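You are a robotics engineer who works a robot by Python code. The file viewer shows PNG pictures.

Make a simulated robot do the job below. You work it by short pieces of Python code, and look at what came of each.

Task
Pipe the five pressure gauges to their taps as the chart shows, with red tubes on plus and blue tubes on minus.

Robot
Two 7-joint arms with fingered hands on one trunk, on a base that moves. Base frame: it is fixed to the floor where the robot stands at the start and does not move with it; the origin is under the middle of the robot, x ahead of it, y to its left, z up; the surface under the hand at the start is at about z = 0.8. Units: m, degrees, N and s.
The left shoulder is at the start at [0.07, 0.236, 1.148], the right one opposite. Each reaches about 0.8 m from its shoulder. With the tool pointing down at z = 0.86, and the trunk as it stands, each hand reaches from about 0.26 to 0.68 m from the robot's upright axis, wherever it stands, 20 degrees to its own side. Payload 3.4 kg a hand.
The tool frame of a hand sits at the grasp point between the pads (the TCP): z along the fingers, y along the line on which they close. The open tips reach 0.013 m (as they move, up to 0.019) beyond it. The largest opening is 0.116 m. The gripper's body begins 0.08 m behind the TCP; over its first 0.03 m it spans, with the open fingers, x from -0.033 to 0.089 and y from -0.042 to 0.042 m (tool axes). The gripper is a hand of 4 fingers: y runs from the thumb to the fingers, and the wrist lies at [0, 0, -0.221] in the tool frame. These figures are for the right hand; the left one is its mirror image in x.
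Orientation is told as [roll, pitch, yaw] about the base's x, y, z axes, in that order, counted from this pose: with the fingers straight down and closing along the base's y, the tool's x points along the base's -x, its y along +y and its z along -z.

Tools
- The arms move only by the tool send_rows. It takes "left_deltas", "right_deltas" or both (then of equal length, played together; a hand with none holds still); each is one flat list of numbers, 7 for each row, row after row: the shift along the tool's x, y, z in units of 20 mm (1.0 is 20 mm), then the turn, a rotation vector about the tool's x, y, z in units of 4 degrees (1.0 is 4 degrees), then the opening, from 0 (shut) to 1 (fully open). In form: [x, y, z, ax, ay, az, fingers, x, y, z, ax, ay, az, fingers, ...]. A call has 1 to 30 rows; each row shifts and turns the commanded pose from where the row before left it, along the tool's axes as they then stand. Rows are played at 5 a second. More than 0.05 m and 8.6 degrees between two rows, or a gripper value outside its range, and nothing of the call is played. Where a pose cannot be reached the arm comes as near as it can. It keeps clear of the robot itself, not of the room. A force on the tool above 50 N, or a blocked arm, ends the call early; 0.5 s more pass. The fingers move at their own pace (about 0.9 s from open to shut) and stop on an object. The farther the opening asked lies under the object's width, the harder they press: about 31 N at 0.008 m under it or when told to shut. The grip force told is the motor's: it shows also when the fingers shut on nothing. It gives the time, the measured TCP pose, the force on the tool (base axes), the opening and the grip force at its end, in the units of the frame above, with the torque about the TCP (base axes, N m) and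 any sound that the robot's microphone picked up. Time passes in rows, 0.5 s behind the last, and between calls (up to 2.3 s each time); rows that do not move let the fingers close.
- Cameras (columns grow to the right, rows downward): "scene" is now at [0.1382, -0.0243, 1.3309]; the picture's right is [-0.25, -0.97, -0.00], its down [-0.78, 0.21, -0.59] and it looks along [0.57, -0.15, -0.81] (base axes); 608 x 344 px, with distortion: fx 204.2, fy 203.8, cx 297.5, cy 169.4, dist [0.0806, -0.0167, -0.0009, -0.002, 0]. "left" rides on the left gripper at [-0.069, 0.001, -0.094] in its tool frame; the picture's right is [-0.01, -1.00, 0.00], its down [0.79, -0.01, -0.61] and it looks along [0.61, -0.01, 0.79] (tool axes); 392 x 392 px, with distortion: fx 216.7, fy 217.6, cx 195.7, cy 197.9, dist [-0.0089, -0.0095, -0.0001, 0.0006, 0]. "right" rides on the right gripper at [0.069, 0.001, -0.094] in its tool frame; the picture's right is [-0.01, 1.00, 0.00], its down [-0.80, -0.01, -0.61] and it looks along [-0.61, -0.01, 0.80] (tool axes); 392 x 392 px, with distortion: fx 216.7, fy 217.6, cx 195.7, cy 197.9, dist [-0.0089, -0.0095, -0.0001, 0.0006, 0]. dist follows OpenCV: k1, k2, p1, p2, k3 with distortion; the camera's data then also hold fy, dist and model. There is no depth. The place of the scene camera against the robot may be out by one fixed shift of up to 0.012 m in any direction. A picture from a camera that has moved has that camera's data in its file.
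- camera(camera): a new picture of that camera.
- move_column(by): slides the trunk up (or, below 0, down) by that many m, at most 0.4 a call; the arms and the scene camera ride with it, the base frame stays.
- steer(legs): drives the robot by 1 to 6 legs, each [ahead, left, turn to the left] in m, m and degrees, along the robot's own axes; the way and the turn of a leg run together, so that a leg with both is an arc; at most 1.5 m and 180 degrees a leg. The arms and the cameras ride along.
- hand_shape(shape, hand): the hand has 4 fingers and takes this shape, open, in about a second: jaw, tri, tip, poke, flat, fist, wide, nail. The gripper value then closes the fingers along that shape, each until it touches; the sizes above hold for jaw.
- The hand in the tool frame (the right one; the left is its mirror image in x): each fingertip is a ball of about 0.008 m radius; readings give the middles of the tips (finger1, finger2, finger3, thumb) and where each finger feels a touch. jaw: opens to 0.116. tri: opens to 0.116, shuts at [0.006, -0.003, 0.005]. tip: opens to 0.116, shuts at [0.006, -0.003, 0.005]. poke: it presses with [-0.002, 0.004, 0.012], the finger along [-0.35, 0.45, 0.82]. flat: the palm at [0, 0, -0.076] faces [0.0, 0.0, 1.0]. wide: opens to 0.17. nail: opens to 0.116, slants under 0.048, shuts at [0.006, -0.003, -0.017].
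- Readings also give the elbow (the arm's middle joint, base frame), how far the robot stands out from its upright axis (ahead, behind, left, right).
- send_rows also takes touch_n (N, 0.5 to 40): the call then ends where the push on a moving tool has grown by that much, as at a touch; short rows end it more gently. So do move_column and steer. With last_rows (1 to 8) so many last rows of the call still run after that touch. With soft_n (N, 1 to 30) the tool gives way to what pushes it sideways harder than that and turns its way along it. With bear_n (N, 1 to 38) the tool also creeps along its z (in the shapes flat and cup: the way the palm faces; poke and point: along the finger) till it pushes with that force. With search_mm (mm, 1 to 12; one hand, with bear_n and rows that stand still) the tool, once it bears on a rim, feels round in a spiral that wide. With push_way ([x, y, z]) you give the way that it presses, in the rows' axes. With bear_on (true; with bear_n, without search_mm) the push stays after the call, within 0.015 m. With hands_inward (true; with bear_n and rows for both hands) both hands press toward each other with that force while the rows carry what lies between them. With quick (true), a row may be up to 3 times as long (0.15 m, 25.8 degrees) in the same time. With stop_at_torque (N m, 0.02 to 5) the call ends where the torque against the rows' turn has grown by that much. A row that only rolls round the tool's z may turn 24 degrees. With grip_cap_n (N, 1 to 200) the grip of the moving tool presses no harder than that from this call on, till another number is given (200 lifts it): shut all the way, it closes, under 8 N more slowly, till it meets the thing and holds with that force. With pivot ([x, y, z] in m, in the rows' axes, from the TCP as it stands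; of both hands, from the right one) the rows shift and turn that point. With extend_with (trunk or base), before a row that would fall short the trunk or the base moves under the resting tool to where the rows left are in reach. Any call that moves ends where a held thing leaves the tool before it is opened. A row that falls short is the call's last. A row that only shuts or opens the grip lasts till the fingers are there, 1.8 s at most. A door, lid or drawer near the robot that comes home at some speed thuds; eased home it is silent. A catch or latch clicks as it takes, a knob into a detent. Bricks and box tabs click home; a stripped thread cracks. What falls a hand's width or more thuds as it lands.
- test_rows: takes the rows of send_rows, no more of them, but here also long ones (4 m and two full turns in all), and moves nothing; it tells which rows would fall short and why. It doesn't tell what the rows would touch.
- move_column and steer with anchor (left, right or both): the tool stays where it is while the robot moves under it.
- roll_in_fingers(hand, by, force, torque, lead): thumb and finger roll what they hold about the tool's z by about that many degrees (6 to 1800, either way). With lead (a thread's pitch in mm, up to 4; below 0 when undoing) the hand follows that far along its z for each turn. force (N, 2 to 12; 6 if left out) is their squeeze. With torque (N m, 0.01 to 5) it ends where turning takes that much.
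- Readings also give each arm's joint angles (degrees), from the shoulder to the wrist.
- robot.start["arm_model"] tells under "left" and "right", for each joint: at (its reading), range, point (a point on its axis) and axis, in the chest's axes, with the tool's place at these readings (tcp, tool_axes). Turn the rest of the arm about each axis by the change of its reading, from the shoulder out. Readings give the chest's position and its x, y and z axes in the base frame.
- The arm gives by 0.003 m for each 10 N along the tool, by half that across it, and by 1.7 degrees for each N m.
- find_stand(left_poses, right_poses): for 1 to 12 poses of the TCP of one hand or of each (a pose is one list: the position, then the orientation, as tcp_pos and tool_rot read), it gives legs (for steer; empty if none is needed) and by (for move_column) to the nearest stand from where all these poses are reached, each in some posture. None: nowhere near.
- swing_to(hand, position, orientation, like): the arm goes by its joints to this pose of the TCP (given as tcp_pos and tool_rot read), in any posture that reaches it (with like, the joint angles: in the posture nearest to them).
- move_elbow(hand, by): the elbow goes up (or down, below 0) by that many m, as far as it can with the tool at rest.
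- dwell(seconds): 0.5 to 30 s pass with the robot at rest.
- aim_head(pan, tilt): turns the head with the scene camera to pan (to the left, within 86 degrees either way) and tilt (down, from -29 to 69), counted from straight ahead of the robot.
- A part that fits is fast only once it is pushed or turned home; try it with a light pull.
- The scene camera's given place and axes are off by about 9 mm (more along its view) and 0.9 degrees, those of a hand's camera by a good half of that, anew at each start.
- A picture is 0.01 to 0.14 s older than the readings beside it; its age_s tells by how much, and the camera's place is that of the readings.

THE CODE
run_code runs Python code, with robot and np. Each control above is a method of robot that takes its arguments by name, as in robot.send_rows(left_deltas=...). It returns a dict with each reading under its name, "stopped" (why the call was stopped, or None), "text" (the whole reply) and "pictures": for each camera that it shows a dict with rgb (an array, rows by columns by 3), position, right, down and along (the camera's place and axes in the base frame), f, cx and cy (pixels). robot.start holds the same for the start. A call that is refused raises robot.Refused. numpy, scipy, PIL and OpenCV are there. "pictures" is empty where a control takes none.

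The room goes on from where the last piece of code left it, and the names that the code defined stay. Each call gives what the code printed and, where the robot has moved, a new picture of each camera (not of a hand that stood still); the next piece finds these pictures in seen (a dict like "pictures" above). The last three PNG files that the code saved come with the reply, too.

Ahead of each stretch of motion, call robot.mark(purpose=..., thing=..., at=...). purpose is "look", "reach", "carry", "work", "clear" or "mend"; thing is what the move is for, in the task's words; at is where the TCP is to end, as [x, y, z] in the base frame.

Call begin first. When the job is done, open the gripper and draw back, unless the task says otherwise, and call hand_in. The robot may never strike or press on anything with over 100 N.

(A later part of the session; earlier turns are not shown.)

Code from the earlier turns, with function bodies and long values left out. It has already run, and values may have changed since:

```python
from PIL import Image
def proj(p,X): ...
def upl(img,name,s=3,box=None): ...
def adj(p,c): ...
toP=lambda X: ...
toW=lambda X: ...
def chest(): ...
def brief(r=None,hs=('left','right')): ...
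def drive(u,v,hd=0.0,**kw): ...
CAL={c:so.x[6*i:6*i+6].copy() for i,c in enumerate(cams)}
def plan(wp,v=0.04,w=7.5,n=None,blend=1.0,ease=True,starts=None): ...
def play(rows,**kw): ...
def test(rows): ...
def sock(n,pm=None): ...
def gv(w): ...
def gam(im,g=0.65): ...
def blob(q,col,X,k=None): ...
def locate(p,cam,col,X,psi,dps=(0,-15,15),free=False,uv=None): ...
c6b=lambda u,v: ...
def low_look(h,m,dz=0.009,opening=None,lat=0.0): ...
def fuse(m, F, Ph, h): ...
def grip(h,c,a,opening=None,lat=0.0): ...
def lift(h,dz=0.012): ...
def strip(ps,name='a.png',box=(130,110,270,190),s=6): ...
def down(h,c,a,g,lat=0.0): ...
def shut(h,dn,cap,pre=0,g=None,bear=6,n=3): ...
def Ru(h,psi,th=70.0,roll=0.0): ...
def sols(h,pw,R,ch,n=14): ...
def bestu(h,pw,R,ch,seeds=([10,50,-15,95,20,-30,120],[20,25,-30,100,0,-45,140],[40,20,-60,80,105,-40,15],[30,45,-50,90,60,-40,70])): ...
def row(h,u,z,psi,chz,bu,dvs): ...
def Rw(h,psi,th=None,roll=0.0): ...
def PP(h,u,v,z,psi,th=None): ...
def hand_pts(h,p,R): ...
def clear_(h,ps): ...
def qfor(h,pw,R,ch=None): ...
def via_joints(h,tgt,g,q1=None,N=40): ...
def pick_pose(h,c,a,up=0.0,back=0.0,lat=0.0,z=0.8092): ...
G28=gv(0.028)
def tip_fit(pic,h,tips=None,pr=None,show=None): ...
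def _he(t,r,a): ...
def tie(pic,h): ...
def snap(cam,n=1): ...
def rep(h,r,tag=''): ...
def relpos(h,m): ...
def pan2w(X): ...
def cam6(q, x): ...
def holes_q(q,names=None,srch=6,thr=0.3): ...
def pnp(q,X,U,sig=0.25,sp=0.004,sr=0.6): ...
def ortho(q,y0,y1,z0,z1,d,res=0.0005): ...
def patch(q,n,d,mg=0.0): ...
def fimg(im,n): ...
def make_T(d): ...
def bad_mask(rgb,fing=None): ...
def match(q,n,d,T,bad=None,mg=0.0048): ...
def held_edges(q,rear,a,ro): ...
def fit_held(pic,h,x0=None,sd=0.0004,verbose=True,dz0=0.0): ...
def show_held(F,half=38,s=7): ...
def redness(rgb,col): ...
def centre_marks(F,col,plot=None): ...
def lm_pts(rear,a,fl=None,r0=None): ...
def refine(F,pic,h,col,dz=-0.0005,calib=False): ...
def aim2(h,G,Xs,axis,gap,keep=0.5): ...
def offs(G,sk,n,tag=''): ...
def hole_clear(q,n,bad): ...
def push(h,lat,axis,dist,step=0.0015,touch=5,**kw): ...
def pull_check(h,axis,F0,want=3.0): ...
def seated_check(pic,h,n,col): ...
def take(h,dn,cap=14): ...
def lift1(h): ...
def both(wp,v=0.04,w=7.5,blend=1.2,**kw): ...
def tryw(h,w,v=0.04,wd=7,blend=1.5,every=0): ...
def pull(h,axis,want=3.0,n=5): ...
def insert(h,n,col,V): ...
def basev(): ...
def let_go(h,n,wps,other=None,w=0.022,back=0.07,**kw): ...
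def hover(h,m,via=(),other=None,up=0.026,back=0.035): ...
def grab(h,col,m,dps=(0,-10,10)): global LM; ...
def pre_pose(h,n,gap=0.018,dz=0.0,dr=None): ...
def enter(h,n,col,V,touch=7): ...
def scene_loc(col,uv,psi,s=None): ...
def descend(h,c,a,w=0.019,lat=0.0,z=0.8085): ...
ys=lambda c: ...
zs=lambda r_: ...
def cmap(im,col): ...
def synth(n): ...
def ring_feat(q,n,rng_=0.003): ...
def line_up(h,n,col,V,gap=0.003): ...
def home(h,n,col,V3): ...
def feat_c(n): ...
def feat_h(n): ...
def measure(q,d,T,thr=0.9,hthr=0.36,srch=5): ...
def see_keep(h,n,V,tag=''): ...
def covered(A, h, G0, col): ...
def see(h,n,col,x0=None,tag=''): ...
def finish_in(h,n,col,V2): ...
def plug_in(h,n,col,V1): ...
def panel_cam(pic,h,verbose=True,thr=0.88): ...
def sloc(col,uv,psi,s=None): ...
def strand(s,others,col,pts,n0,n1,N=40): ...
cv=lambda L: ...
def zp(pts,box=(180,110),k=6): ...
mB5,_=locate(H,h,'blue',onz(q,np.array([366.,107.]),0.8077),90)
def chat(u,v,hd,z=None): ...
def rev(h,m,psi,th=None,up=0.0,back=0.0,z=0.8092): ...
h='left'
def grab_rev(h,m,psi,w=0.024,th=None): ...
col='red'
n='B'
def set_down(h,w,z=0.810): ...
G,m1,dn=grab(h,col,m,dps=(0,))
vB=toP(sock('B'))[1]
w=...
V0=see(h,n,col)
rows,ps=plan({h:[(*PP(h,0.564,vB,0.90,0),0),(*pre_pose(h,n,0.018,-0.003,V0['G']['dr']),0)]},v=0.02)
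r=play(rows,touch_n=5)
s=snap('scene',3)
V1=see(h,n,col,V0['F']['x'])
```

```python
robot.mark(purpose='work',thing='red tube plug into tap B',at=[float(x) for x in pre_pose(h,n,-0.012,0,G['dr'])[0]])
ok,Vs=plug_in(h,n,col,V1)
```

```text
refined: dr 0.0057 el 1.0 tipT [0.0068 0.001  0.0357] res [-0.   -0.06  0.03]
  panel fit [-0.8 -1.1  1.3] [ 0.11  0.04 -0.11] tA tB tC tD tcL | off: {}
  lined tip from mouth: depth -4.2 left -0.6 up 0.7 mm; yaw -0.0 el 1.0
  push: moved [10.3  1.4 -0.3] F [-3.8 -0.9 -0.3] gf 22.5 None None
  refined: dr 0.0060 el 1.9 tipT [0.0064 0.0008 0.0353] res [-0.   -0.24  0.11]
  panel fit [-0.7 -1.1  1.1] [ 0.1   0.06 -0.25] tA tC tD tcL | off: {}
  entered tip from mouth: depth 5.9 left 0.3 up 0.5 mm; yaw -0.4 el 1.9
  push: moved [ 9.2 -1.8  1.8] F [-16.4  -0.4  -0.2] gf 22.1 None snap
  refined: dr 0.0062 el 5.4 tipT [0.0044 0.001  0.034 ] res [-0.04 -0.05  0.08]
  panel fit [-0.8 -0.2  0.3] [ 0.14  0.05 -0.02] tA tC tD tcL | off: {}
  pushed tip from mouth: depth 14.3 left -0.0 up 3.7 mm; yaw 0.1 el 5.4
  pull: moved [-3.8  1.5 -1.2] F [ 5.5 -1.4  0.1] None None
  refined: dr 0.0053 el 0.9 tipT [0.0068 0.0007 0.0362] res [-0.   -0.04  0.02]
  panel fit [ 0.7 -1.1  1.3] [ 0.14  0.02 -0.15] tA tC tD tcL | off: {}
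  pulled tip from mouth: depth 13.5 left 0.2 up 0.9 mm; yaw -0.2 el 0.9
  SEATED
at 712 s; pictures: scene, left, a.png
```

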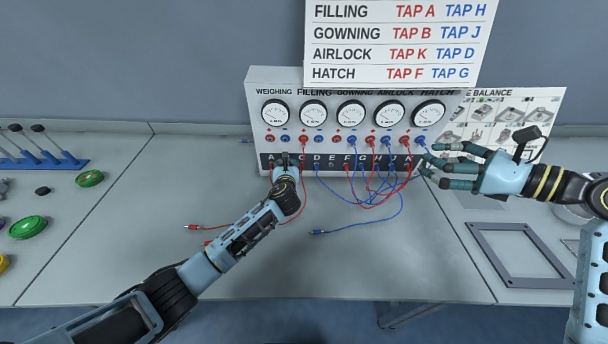

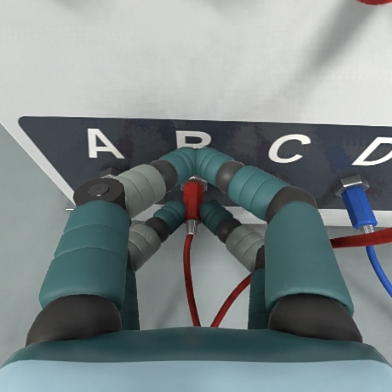

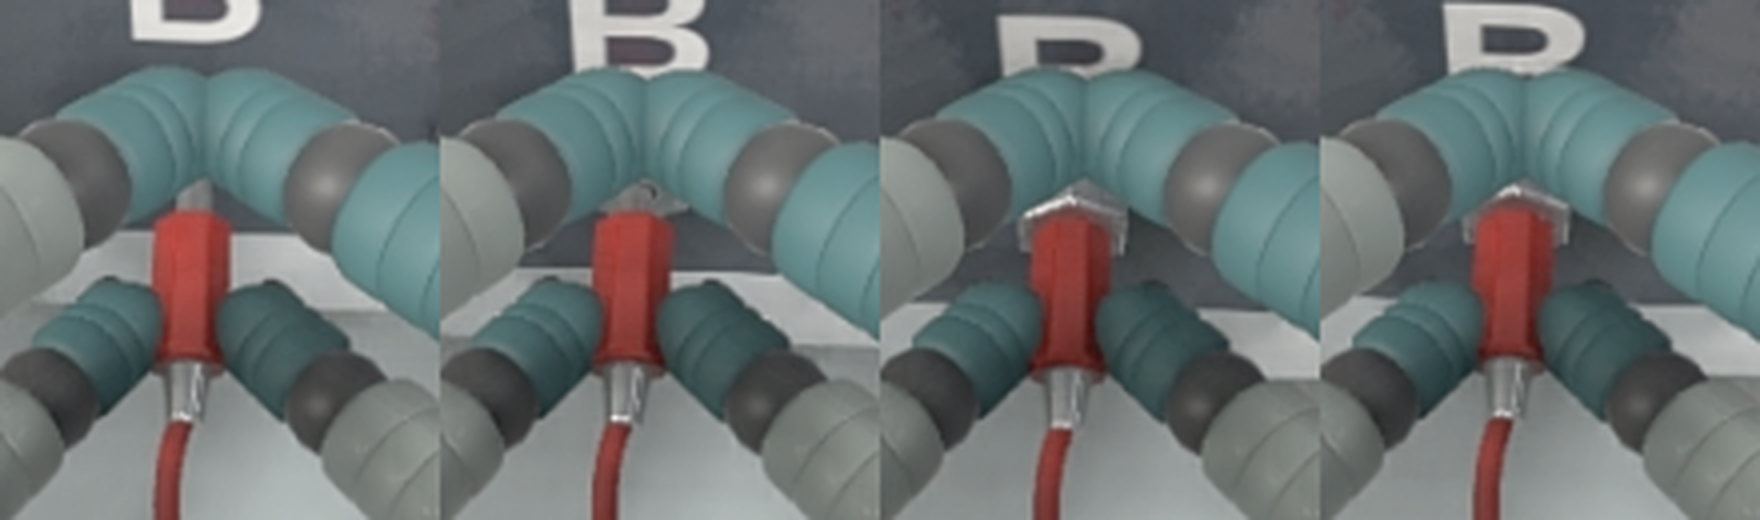

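```python
r=let_go('left','B',[(*PP('left',0.568,vB+0.012,0.94,0),gv(0.022)),(*PP('left',0.555,vB+0.02,1.02,0),gv(0.022)),(*PP('left',0.52,vB+0.05,1.07,-12),G28)],back=0.028)
brief(r,['left'])
s=snap('scene',6); upl(gam(s['rgb']),'a.png',6,box=(160,110,410,290))
m=sloc('red',(209.5,243),97,s); mB=sloc('red',(192.5,227.5),88,s)
```

```text
t 716.1 stopped: None {"left joints allow a turn about the tool's z of": [360.0, -70.0]}
  left P [ 0.5219 -0.2381  1.0908] rotP [  0.3 -71.6 -12.6] F [-0.   0.5 -0.5] w 0.0277 gf 0.2 q [ 27.  18. -34. 127.  -3. -74. 123.]
  chest [-0.0373 -0.3117  1.1933] hdg -0.1
  plug [ 0.3584 -0.0684  0.8077] psi 98.1 el -0.0 roll -0.4 rms 0.09 fr 0.73 blob off 0 px
  plug [ 0.4056 -0.0034  0.8077] psi 88.0 el 0.0 roll 0.0 rms 9.00 fr 0.00 blob off 0 px
at 716 s; pictures: scene, left, a.png
```

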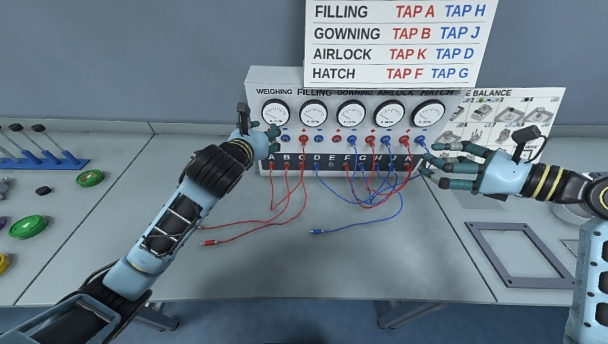

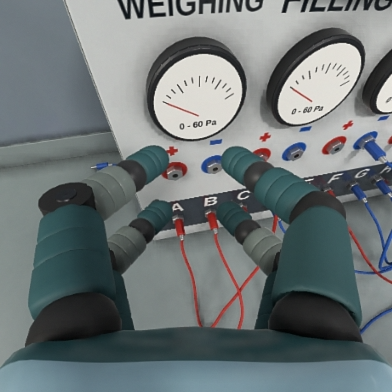

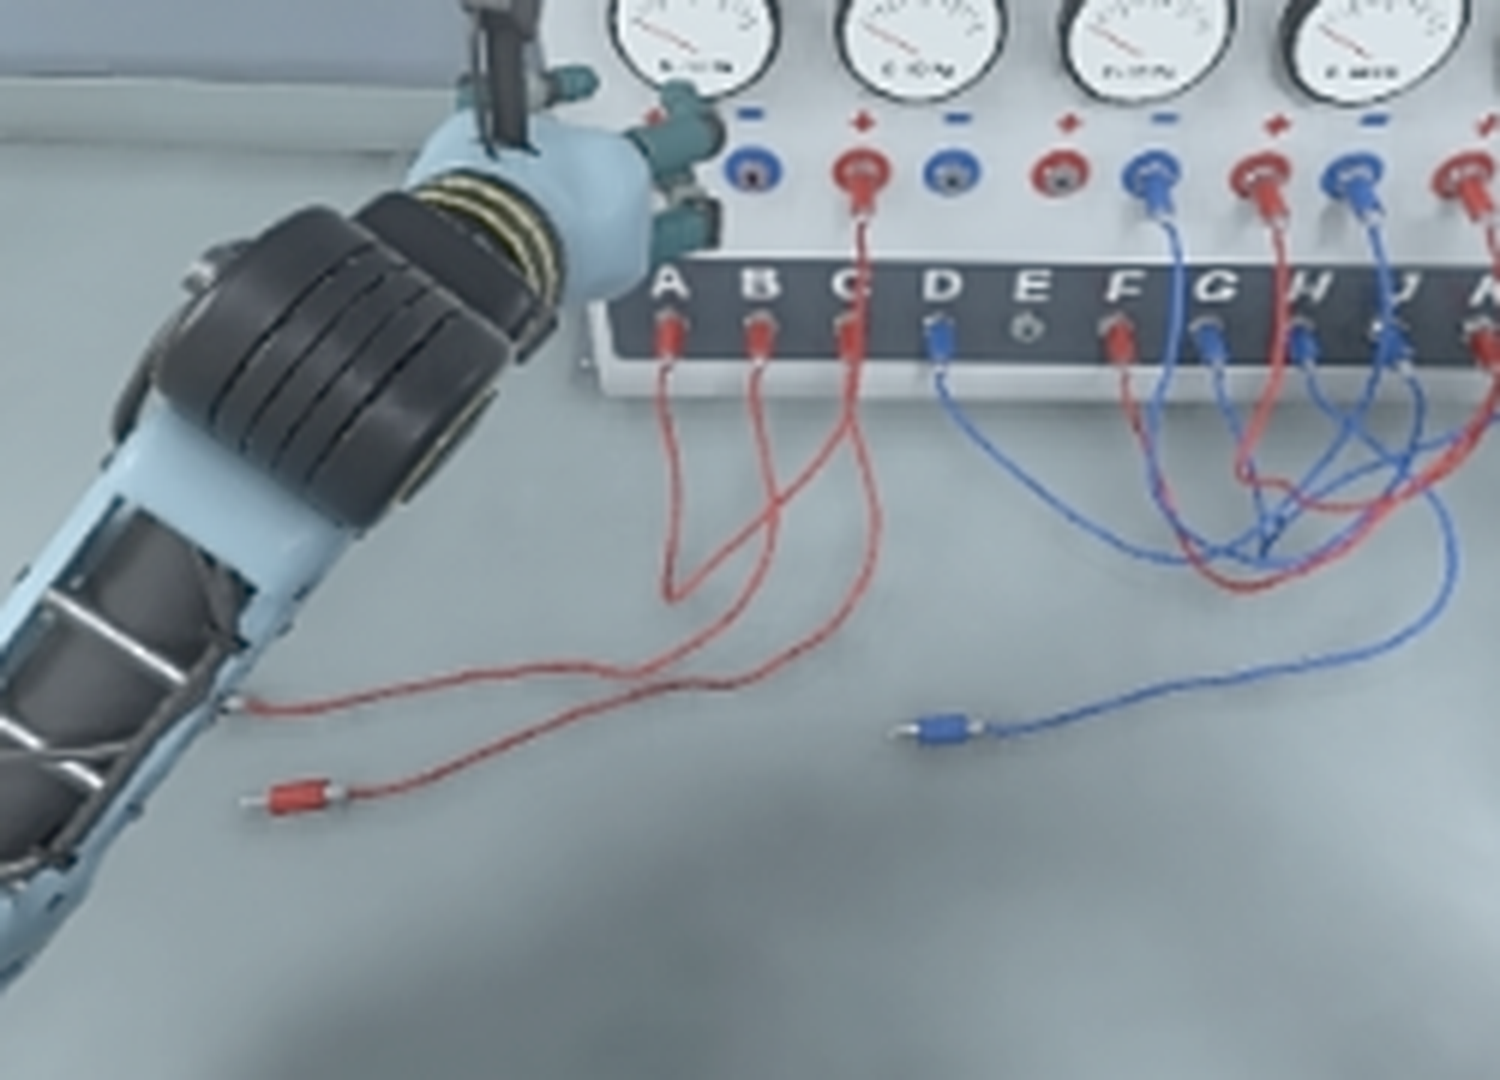

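```python
h='right'; col='red'; n='W+'
robot.mark(purpose='reach',thing='free plug of the red tube from tap C',at=[float(x) for x in pick_pose(h,m[0],m[1])[0]])
r=drive(-0.04,-0.215); print(r['stopped'],toP(chest()[0]))
s=snap('scene',6); q=adj(s,CAL['scene']); m=sloc('red',tuple(proj(q,m[0]+toW([0.002,0.006,0]))[0]),98,s)
via=[PP(h,0.37,-0.36,1.02,72),pick_pose(h,m[0],m[1],0.08,0.08)]
tryw(h,[(*x,G28) for x in via]+[(*pick_pose(h,m[0],m[1]),G28)],every=4)
r=hover(h,m,via=via,other={'left':[(*PP('left',0.37,basev()+0.455,1.07,-22),G28)]}); brief(r)
G,m1,dn=grab(h,col,m); brief(None,[h])
```

```text
None [-0.0404 -0.2159  1.1936]
  plug [ 0.3581 -0.0672  0.8077] psi 97.4 el -0.0 roll -0.4 rms 0.10 fr 0.73 blob off 0 px
    0 [ 0.41  -0.513  1.096] [ -7.  36.  35. 124.  96. -75.  53.] e 0.000 0.0 wr [ 0.26 -0.67  1.16] el [ 0.02 -0.63  0.98]
    4 [ 0.377 -0.383  1.048] [ -7.  40.  14. 127. 101. -69.  42.] e 0.000 0.0 wr [ 0.3  -0.58  1.12] el [ 0.03 -0.63  0.99]
    8 [ 0.369 -0.254  0.972] [  9.  36. -20. 115.  98. -63.  30.] e 0.000 0.0 wr [ 0.35 -0.46  1.04] el [ 0.09 -0.6   0.97]
    12 [ 0.364 -0.133  0.884] [ 22.  19. -42.  90.  95. -62.  15.] e 0.000 0.0 wr [ 0.39 -0.34  0.95] el [ 0.14 -0.52  0.96]
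    15 [ 0.357 -0.077  0.829] [ 23.   9. -47.  75.  94. -57.   6.] e 0.000 0.0 wr [ 0.38 -0.29  0.9 ] el [ 0.15 -0.47  0.95]
16 rows; end q [ 23.   9. -47.  75.  94. -57.   6.] max e 0.000 | every row is in reach
t 722.2 stopped: None {"left joints allow a turn about the tool's z of": [220.0, -130.0], "right joints allow a turn about the tool's z of": [160.0, -180.0]}
  left P [0.3714 0.2399 1.0878] rotP [  0.  -72.  -21.9] F [-0.   0.3  0.1] w 0.0278 gf 0.0 q [-35.  37.  62. 122. 102. -62.  50.]
  right P [ 0.3612 -0.1063  0.853 ] rotP [ -0.6  71.8 -82.9] F [-1.   0.5  0.3] w 0.0277 gf 0.1 q [ 14.   5. -30.  83.  81. -71.  10.]
  chest [-0.0407 -0.2126  1.1951] hdg -0.22
  plug [ 0.3547 -0.0727  0.8076] psi 98.7 el -0.0 roll 9.0 rms 0.08 fr 0.81 blob off 3 px
  down: pinch [ 0.3554 -0.0781  0.81  ] F [0.5 0.  0.2] None None 4 rows
  plug [ 0.3552 -0.0716  0.8078] psi 97.7 el -0.1 roll -1.8 rms 0.35 fr 0.84 blob off 4 px
  pinch from rear: along 0.0061 lat 0.0006 up 0.0022  yaw off 0.8
  shut pinch [ 0.3542 -0.0801  0.8073] F [-1.7 -0.3  5.5] gf 13.5 w 0.0016 tips [[0.0194, 0.0063, 0.0034], [-0.0194, 0.0088, 0.0039], [-0.0187, -0.0136, 0.0045], [0.0185, -0.0054, 0.002]] touch [None, [-0.0192, 0.0033, 0.0046], [-0.0197, -0.0105, 0.0069], None] None None
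  lift pinch [ 0.3537 -0.0793  0.8201] F [ 0.2  0.3 -0.2] gf 21.9 w 0.0017 tips [[0.0191, 0.0058, 0.0036], [-0.0194, 0.0088, 0.0039], [-0.0192, -0.0132, 0.0055], [0.0195, -0.0041, 0.0033]] touch [None, [-0.0185, 0.0054, 0.005], [-0.0181, -0.0087, 0.0055], None] None None
  held: dr 0.0059 lat 0.0021 dz 0.0000 yaw -2.5 el -2.3 roll -1.7 tipT [-0.0099 -0.0007  0.0365] res [-0.07, 0.09, -0.12, 0.02, -0.27, 0.01, 0.11, None]
  refined: dr 0.0056 el 1.7 tipT [-0.008  -0.0006  0.0363] res [ 0.04 -1.05  0.39]
  right P [ 0.3535 -0.0777  0.8396] rotP [  0.1  71.8 -81.4] F [ 0.2  0.3 -0.2] w 0.0017 gf 21.9 q [ 15.   1. -32.  78.  80. -69.   7.]
  chest [-0.0407 -0.2108  1.1949] hdg -0.22
at 727 s; pictures: scene, right, left, a.png, b.png
```

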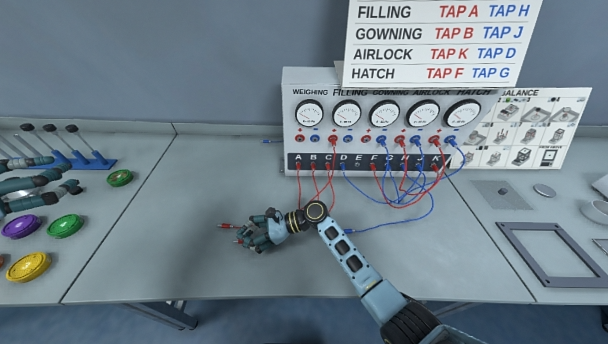

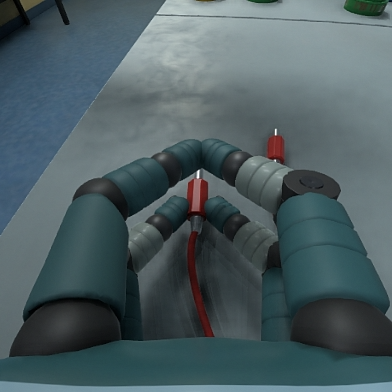

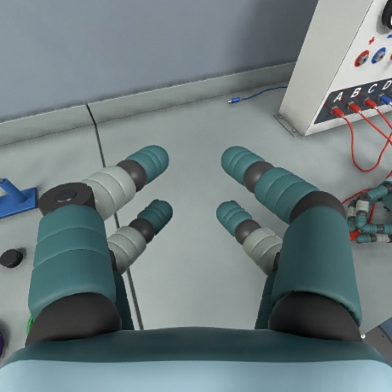

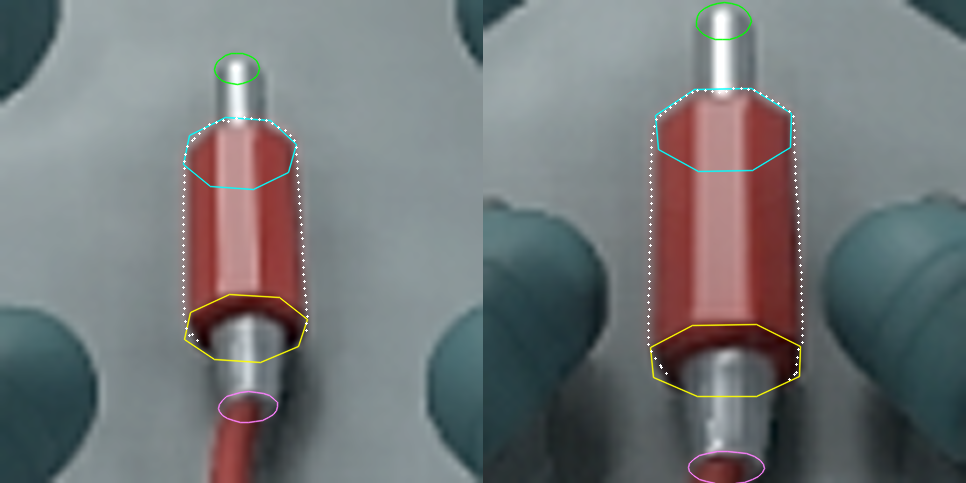

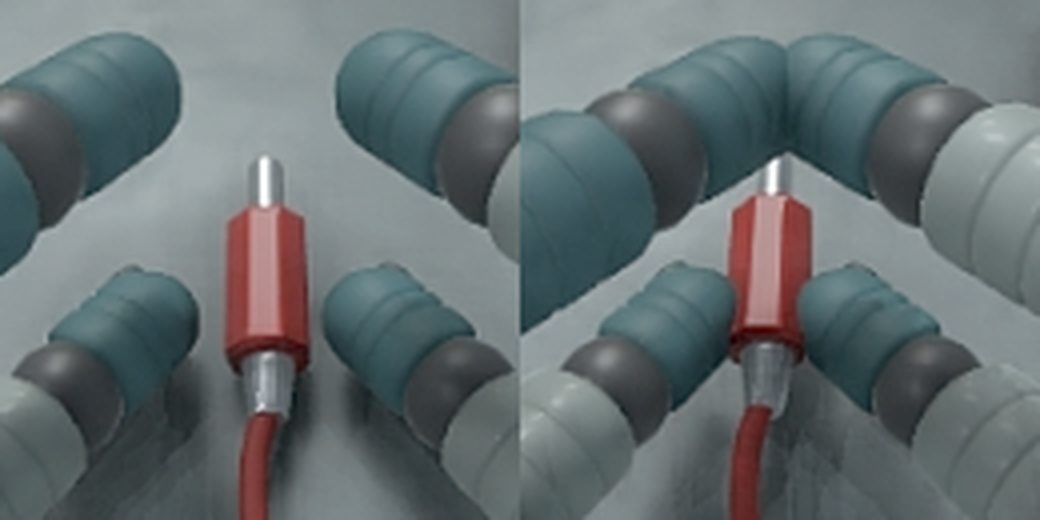

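```python
vn=toP(sock(n))[1]
robot.mark(purpose='carry',thing='red tube to the WEIGHING plus port',at=[float(x) for x in pre_pose(h,n,0.018,-0.002,G['dr'])[0]])
w=[(*PP(h,0.365,-0.10,0.89,90),0),(*PP(h,0.44,-0.19,0.98,50),0),(*PP(h,0.52,vn,0.997,5),0),(*pre_pose(h,n,0.018,-0.002,G['dr']),0)]
rows=tryw(h,w,every=3,v=0.035)
assert 'every row' in test(rows)['text']
r=play(rows); brief(r,[h])
s=snap('scene',3); upl(gam(s['rgb']),'a.png',6,box=(200,110,450,290))
V1=see(h,n,col); Image.fromarray(show_held(V1['F'])).save('b.png')
```

```text
0 [ 0.355 -0.081  0.851] [ 17.   7. -38.  81.  85. -64.  11.] e 0.000 0.0 wr [ 0.38 -0.29  0.92] el [ 0.13 -0.46  0.94]
    3 [ 0.377 -0.113  0.923] [ 19.  21. -42. 103.  81. -49.  35.] e 0.000 0.0 wr [ 0.35 -0.32  0.99] el [ 0.13 -0.53  0.95]
    6 [ 0.416 -0.159  0.969] [ 16.  28. -40. 117.  56. -39.  69.] e 0.000 0.0 wr [ 0.32 -0.35  1.04] el [ 0.12 -0.56  0.96]
    9 [ 0.453 -0.196  1.002] [  9.  19. -32. 125.  24. -48.  91.] e 0.000 0.0 wr [ 0.3  -0.34  1.07] el [ 0.09 -0.52  0.94]
    12 [ 0.49  -0.218  1.01 ] [  7.   5. -32. 123.  -7. -55. 105.] e 0.000 0.0 wr [ 0.3  -0.3   1.08] el [ 0.08 -0.46  0.93]
    15 [ 0.538 -0.235  1.013] [ 13.  -4. -35. 110. -32. -61. 122.] e 0.000 0.0 wr [ 0.33 -0.25  1.08] el [ 0.11 -0.41  0.94]
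    17 [ 0.571 -0.237  1.008] [ 20.  -6. -34. 101. -35. -60. 128.] e 0.000 0.0 wr [ 0.36 -0.24  1.08] el [ 0.14 -0.4   0.95]
18 rows; end q [ 20.  -6. -34. 101. -35. -60. 128.] max e 0.000 | every row is in reach
t 731.3 stopped: None {'right_touch': [None, [-0.019, 0.0057, 0.0048], [-0.0193, -0.0085, 0.0048], None], "right joints allow a turn about the tool's z of": [0.0, -360.0]}
  right P [ 0.5716 -0.237   1.0093] rotP [ -0.5  72.3 179.5] F [ 1.2  0.4 -0.9] w 0.0017 gf 21.9 q [ 19.  -7. -34. 101. -35. -60. 127.]
  chest [-0.0405 -0.2107  1.195 ] hdg -0.22
  refined: dr 0.0058 el 3.5 tipT [-0.0074 -0.0008  0.0358] res [-0.02  0.01  0.02]
  panel fit [ 1.9 -0.9 -1.3] [0.12 0.08 0.04] tW+ rW+ tW- rW- tF+ rF+ tD hW- | off: {}
   tip from mouth: depth -17.5 left -0.0 up 0.1 mm; yaw -3.0 el 3.5
at 731 s; pictures: scene, right, a.png, b.png
```

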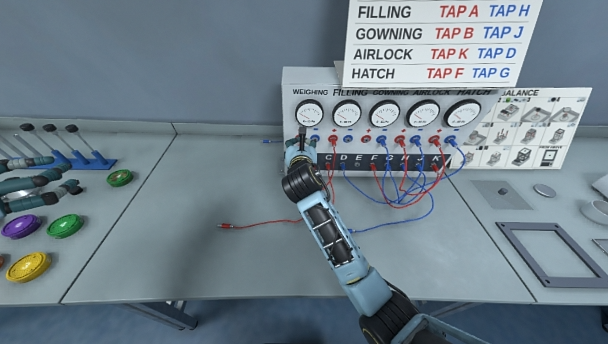

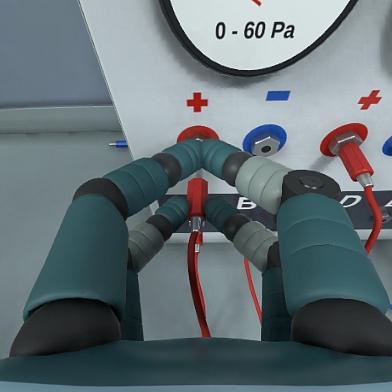

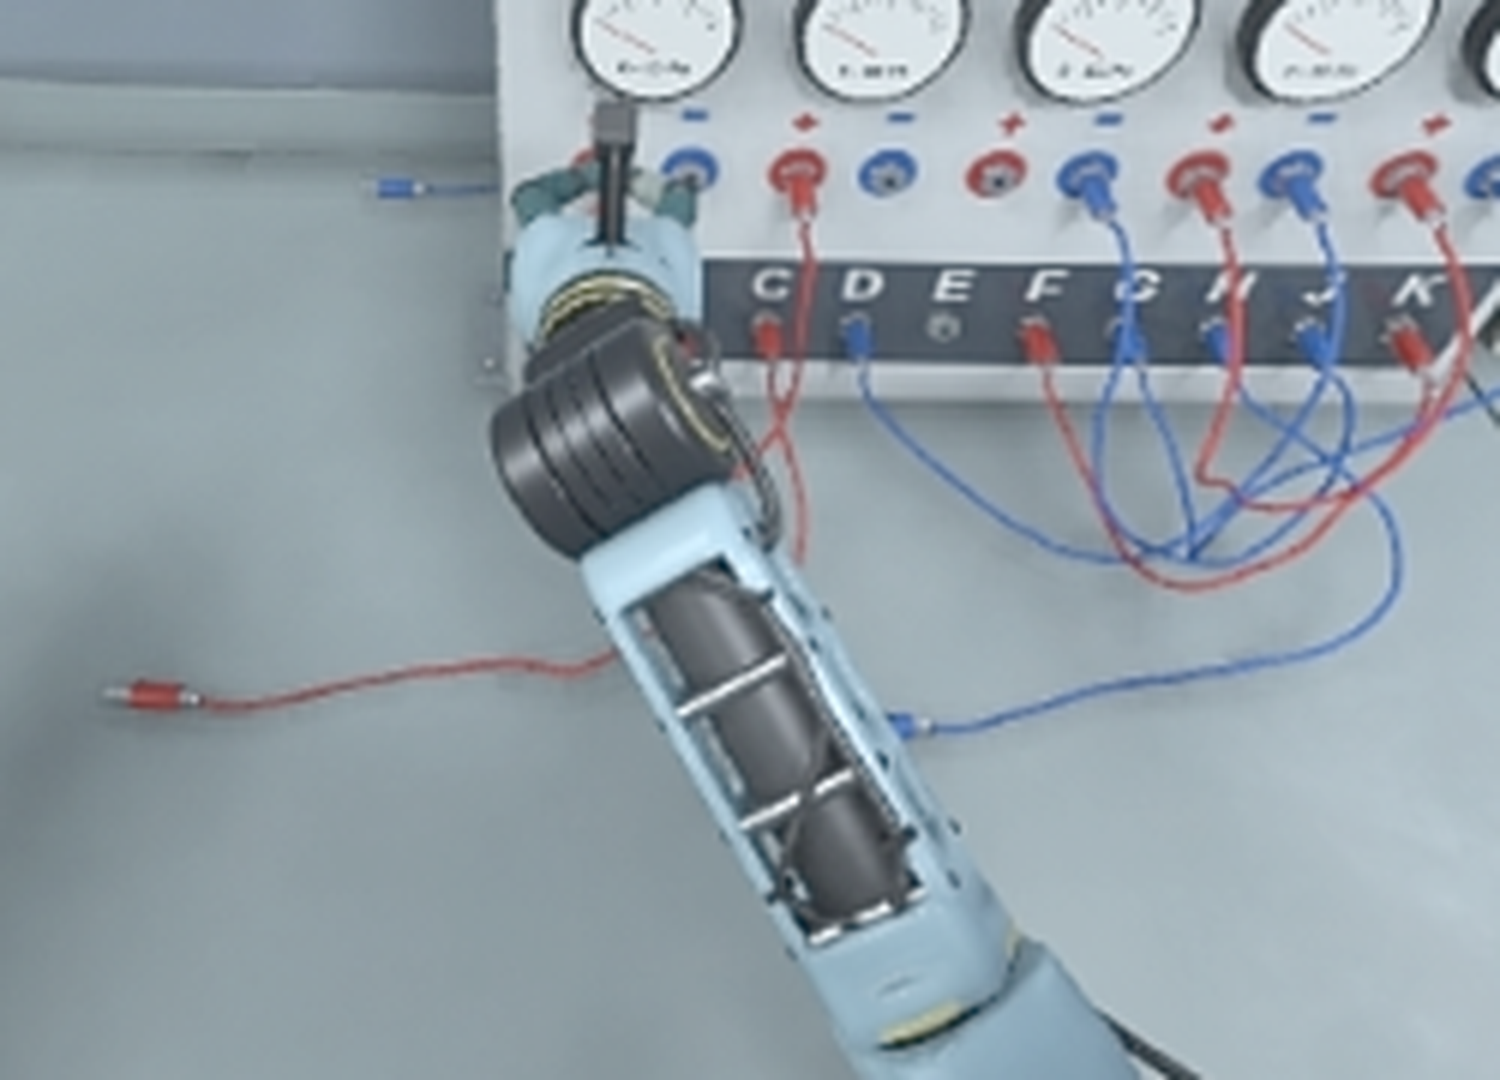

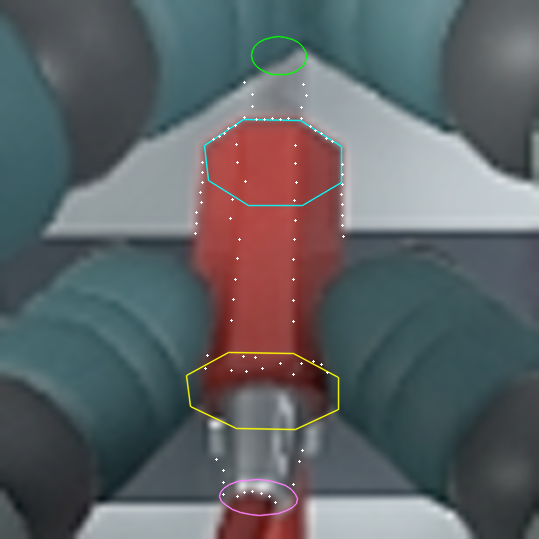

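```python
robot.mark(purpose='work',thing='red tube plug into the WEIGHING plus port',at=[float(x) for x in pre_pose(h,n,-0.012,0,G['dr'])[0]])
ok,Vs=plug_in(h,n,col,V1)
```

```text
refined: dr 0.0058 el 0.6 tipT [-0.0074 -0.0009  0.0358] res [-0.  0.  0.]
  panel fit [1.1 0.3 0.2] [ 0.08 -0.07 -0.03] tW+ tW- rW- rF+ | off: {}
  lined tip from mouth: depth -2.9 left -0.8 up -0.7 mm; yaw 0.3 el 0.6
  push: moved [7.1 2.9 1.7] F [-5.5 -0.9  0. ] gf 22.0 None None
  refined: dr 0.0060 el 1.2 tipT [-0.0071 -0.0004  0.0355] res [-0.01  0.02  0.  ]
  panel fit [ 1.4 -1.5 -0.7] [0.15 0.02 0.04] tW+ tW- rW- rF+ | off: {}
  entered tip from mouth: depth 4.2 left 0.0 up 0.3 mm; yaw -0.7 el 1.2
  push: moved [9.2 0.4 0.2] F [-10.1  -2.7  -1.2] gf 21.7 stopped in row 14 (right hand): the force on the tool changed by as much as was asked; the commanded pose now lies on the row's line, as far along as the tool got snap
  refined: dr 0.0060 el 6.3 tipT [-0.0042 -0.0003  0.0341] res [-0.04 -0.08  0.09]
  panel fit [ 2.5 -1.8 -0.9] [ 0.15 -0.05  0.02] tW- rF+ | off: {}
  pushed tip from mouth: depth 14.2 left -0.0 up 3.3 mm; yaw -0.3 el 6.3
  pull: moved [-0.2 -1.5 -0.8] F [ 5.3 -0.3  1.6] None None
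  refined: dr 0.0055 el 2.8 tipT [-0.0061 -0.0006  0.0356] res [-0.02  0.18 -0.04]
  panel fit [ 1.  -0.2 -0.7] [ 0.14 -0.04 -0.01] tW- rW- rF+ | off: {}
  pulled tip from mouth: depth 13.3 left 0.2 up 0.7 mm; yaw 0.5 el 2.8
  SEATED
at 740 s; pictures: scene, right, a.png
```

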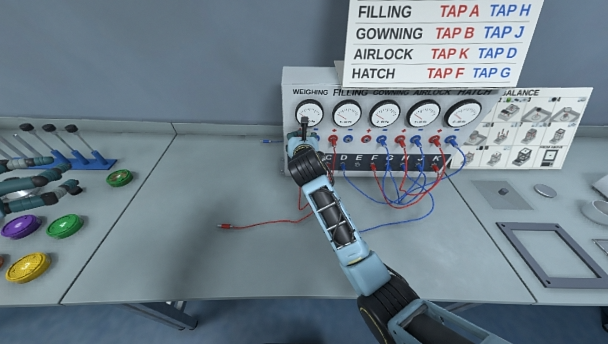

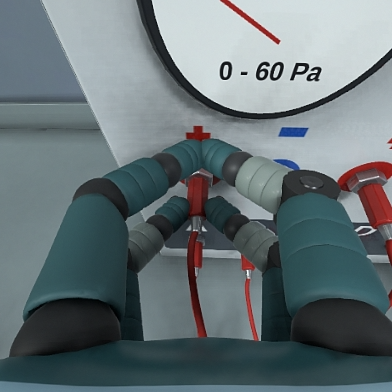

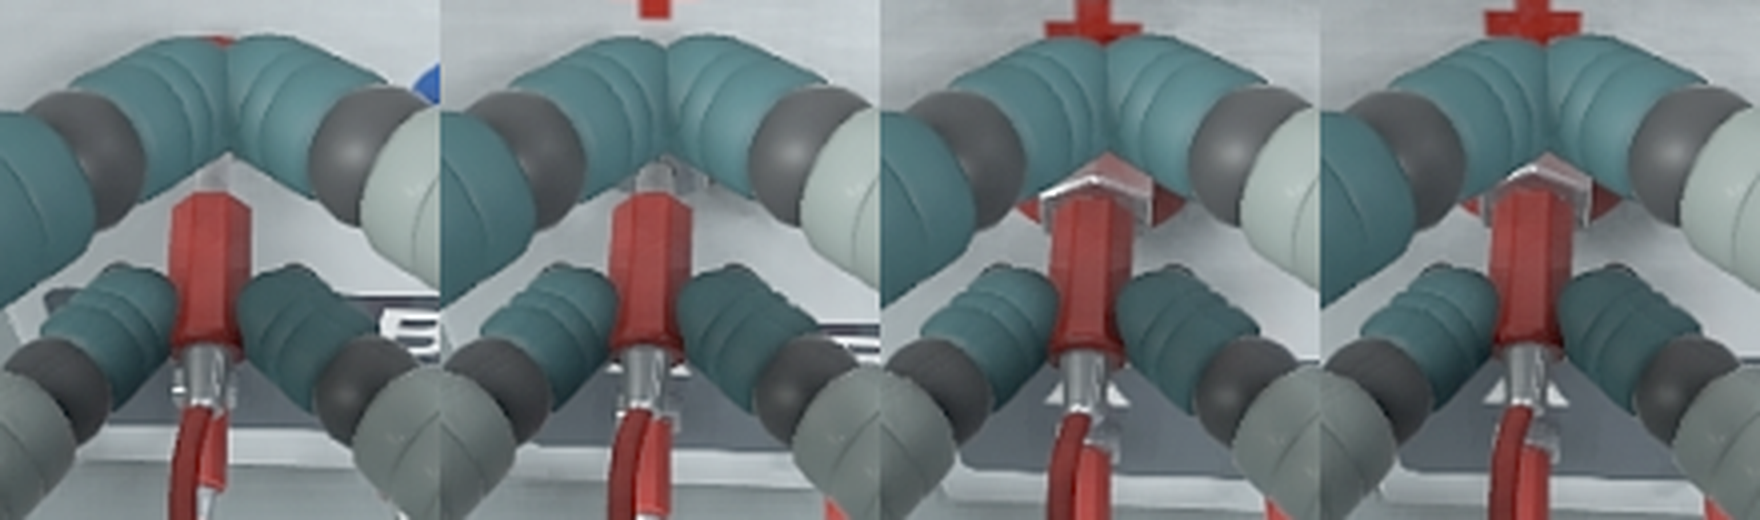

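```python
r=let_go('right',n,[(*PP('right',0.49,vn-0.02,1.05,12),G28),(*PP('right',0.42,basev()-0.30,1.08,45),G28)],back=0.075)
brief(r,['right'])
s=snap('scene',4); upl(gam(s['rgb']),'a.png',6,box=(200,110,450,290))
h='left'; col='blue'; n='E'; PSI=-60
robot.mark(purpose='reach',thing='blue tube behind the panel, for tap E',at=[float(x) for x in rev(h,mB5,PSI)[0]])
r=drive(0.047,-0.03,-48); brief(r)
s=snap('scene',6); q=adj(s,CAL['scene']); ms=sloc('blue',tuple(proj(q,mB5[0]+toW([0.002,0.006,0]))[0]),90,s)
w=[(*rev(h,mB5,PSI,up=0.09,back=0.07),G28),(*rev(h,mB5,PSI,up=0.026,back=0.03),gv(0.03))]
rows=tryw(h,w+[(*rev(h,mB5,PSI),G28)],every=3)
```

```text
t 744.1 stopped: None {"right joints allow a turn about the tool's z of": [120.0, -220.0]}
  right P [ 0.4161 -0.509   1.096 ] rotP [  -0.9   72.2 -136.1] F [-0.1 -0.   0. ] w 0.0261 gf 0.1 q [ -8.  38.  35. 125.  95. -72.  54.]
  chest [-0.0412 -0.213   1.1949] hdg -0.22
t 746.8 stopped: None {}
  left P [ 0.6565 -0.0507  1.0889] rotP [  0.4 -71.8 -71. ] F [ 1.2 -0.4  0. ] w 0.0278 gf 0.1 q [-35.  37.  62. 122. 102. -62.  50.]
  right P [ 0.1233 -0.5791  1.0956] rotP [ -0.9  72.2 175.1] F [-0.4 -0.  -0.4] w 0.0261 gf 0.0 q [ -8.  38.  35. 125.  95. -72.  54.]
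  chest [ 0.0436 -0.0382  1.1945] hdg -48.93
  plug [ 0.8396 -0.0798  0.8077] psi 91.8 el -0.0 roll 3.5 rms 0.14 fr 0.75 blob off 0 px
    0 [ 0.665 -0.049  1.079] [-25.  33.  59. 120.  95. -68.  50.] e 0.000 0.0 wr [0.59 0.15 1.15] el [0.35 0.24 0.99]
    3 [ 0.732 -0.036  1.002] [-13.  29.  52. 103.  87. -68.  37.] e 0.000 0.0 wr [0.64 0.15 1.07] el [0.36 0.19 0.97]
    6 [ 0.8   -0.03   0.918] [ -1.  29.  47.  79.  85. -63.  21.] e 0.000 0.0 wr [0.69 0.15 0.99] el [0.39 0.16 0.96]
    9 [ 0.835 -0.075  0.838] [ 16.  28.  41.  51.  83. -60.   1.] e 0.000 0.0 wr [0.73 0.11 0.91] el [0.43 0.1  0.98]
    10 [ 0.839 -0.083  0.829] [ 19.  28.  42.  45.  82. -59.  -2.] e 0.000 0.0 wr [0.73 0.1  0.9 ] el [0.44 0.09 0.98]
11 rows; end q [ 19.  28.  42.  45.  82. -59.  -2.] max e 0.000 | every row is in reach
at 747 s; pictures: scene, right, left, a.png
```

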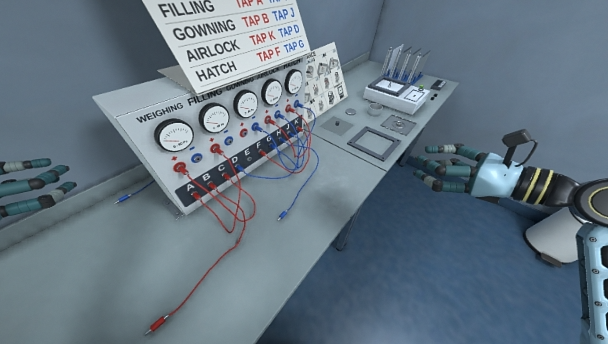

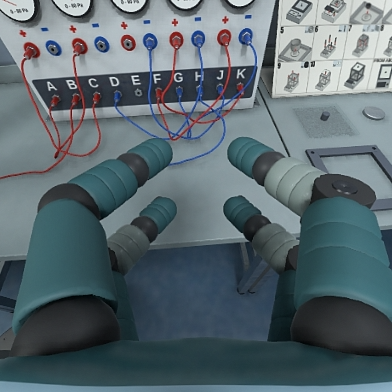

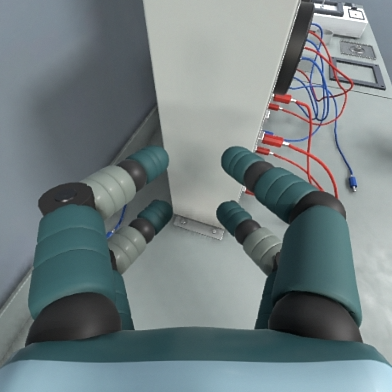

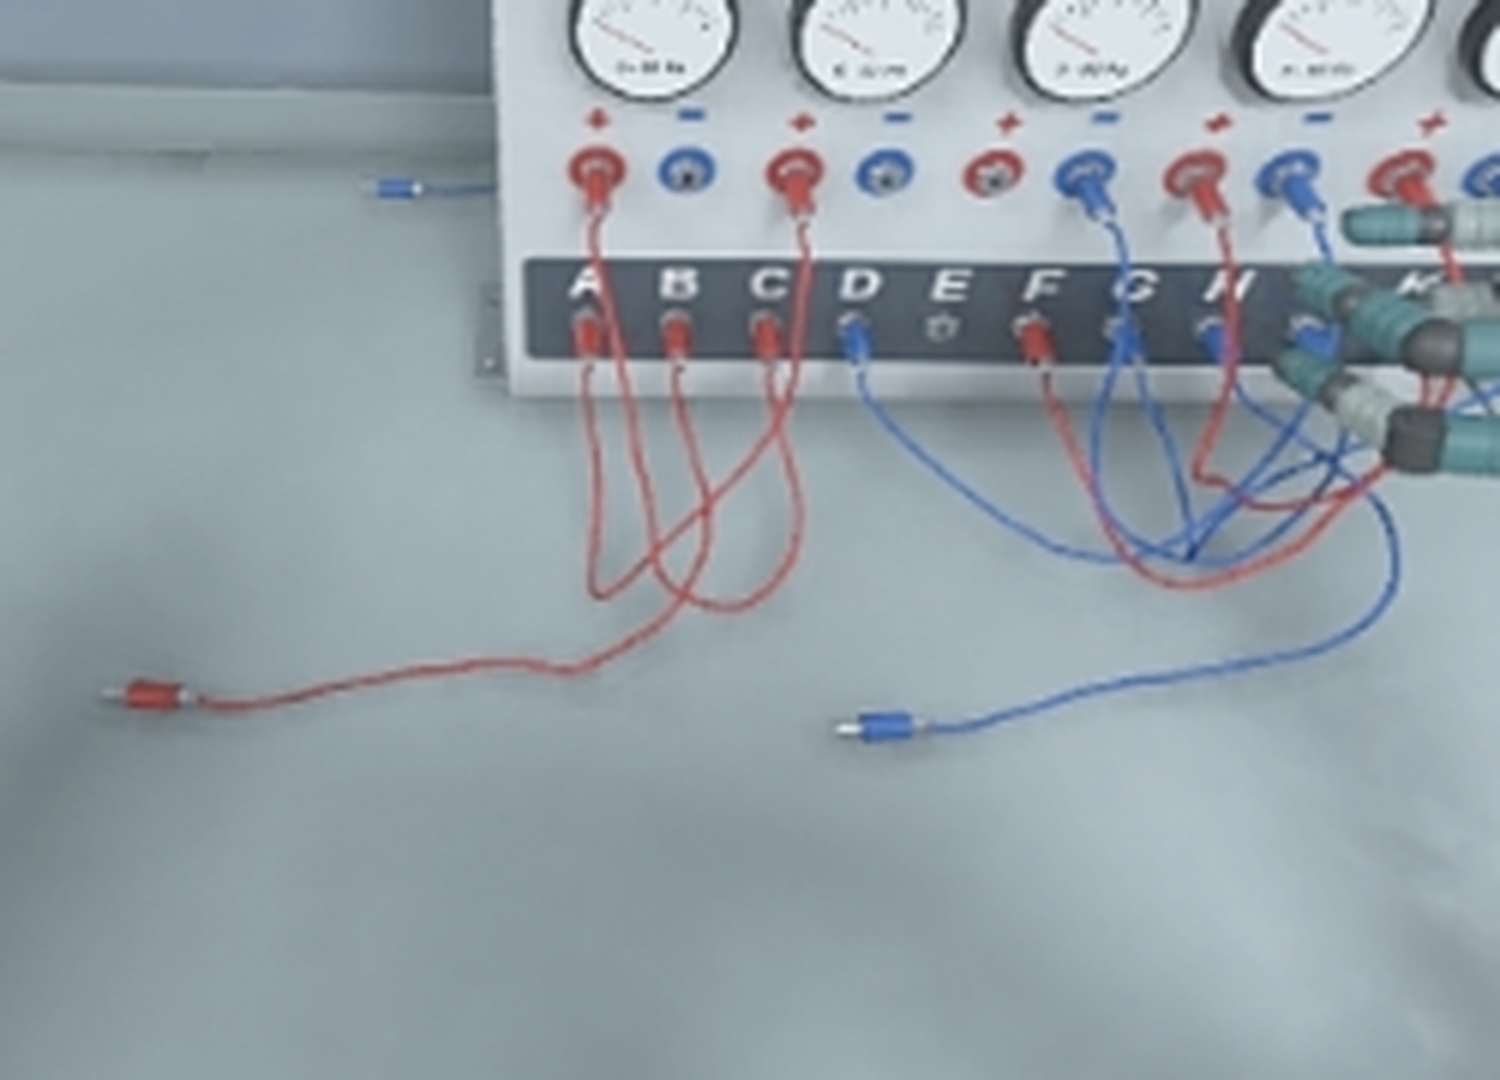

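```python
r=both({h:w}); brief(r,[h])
H=snap(h,4); m,i1=locate(H,h,'blue',mB5[0],90,dps=(0,-10,10)); Image.fromarray(i1).save('a.png'); upl(gam(H['rgb']),'b.png',3)
rows=tryw(h,[(*rev(h,m,PSI,z=0.8085),gv(0.028))],v=0.017)
```

```text
t 749.4 stopped: None {"left joints allow a turn about the tool's z of": [170.0, -170.0]}
  left P [ 0.8259 -0.0542  0.8542] rotP [ -0.7 -72.1 -59.7] F [-0.7 -0.4 -0.9] w 0.0294 gf 0.1 q [  3.  36.  31.  59. 102. -53.   5.]
  chest [ 0.0444 -0.0378  1.1946] hdg -48.91
  plug [ 0.8408 -0.0829  0.8075] psi 90.6 el 0.1 roll -1.7 rms 0.08 fr 0.88 blob off 3 px
4 rows; end q [ 19.  30.  39.  44.  85. -58.  -3.] max e 0.000 | every row is in reach
at 749 s; pictures: scene, left, a.png, b.png
```

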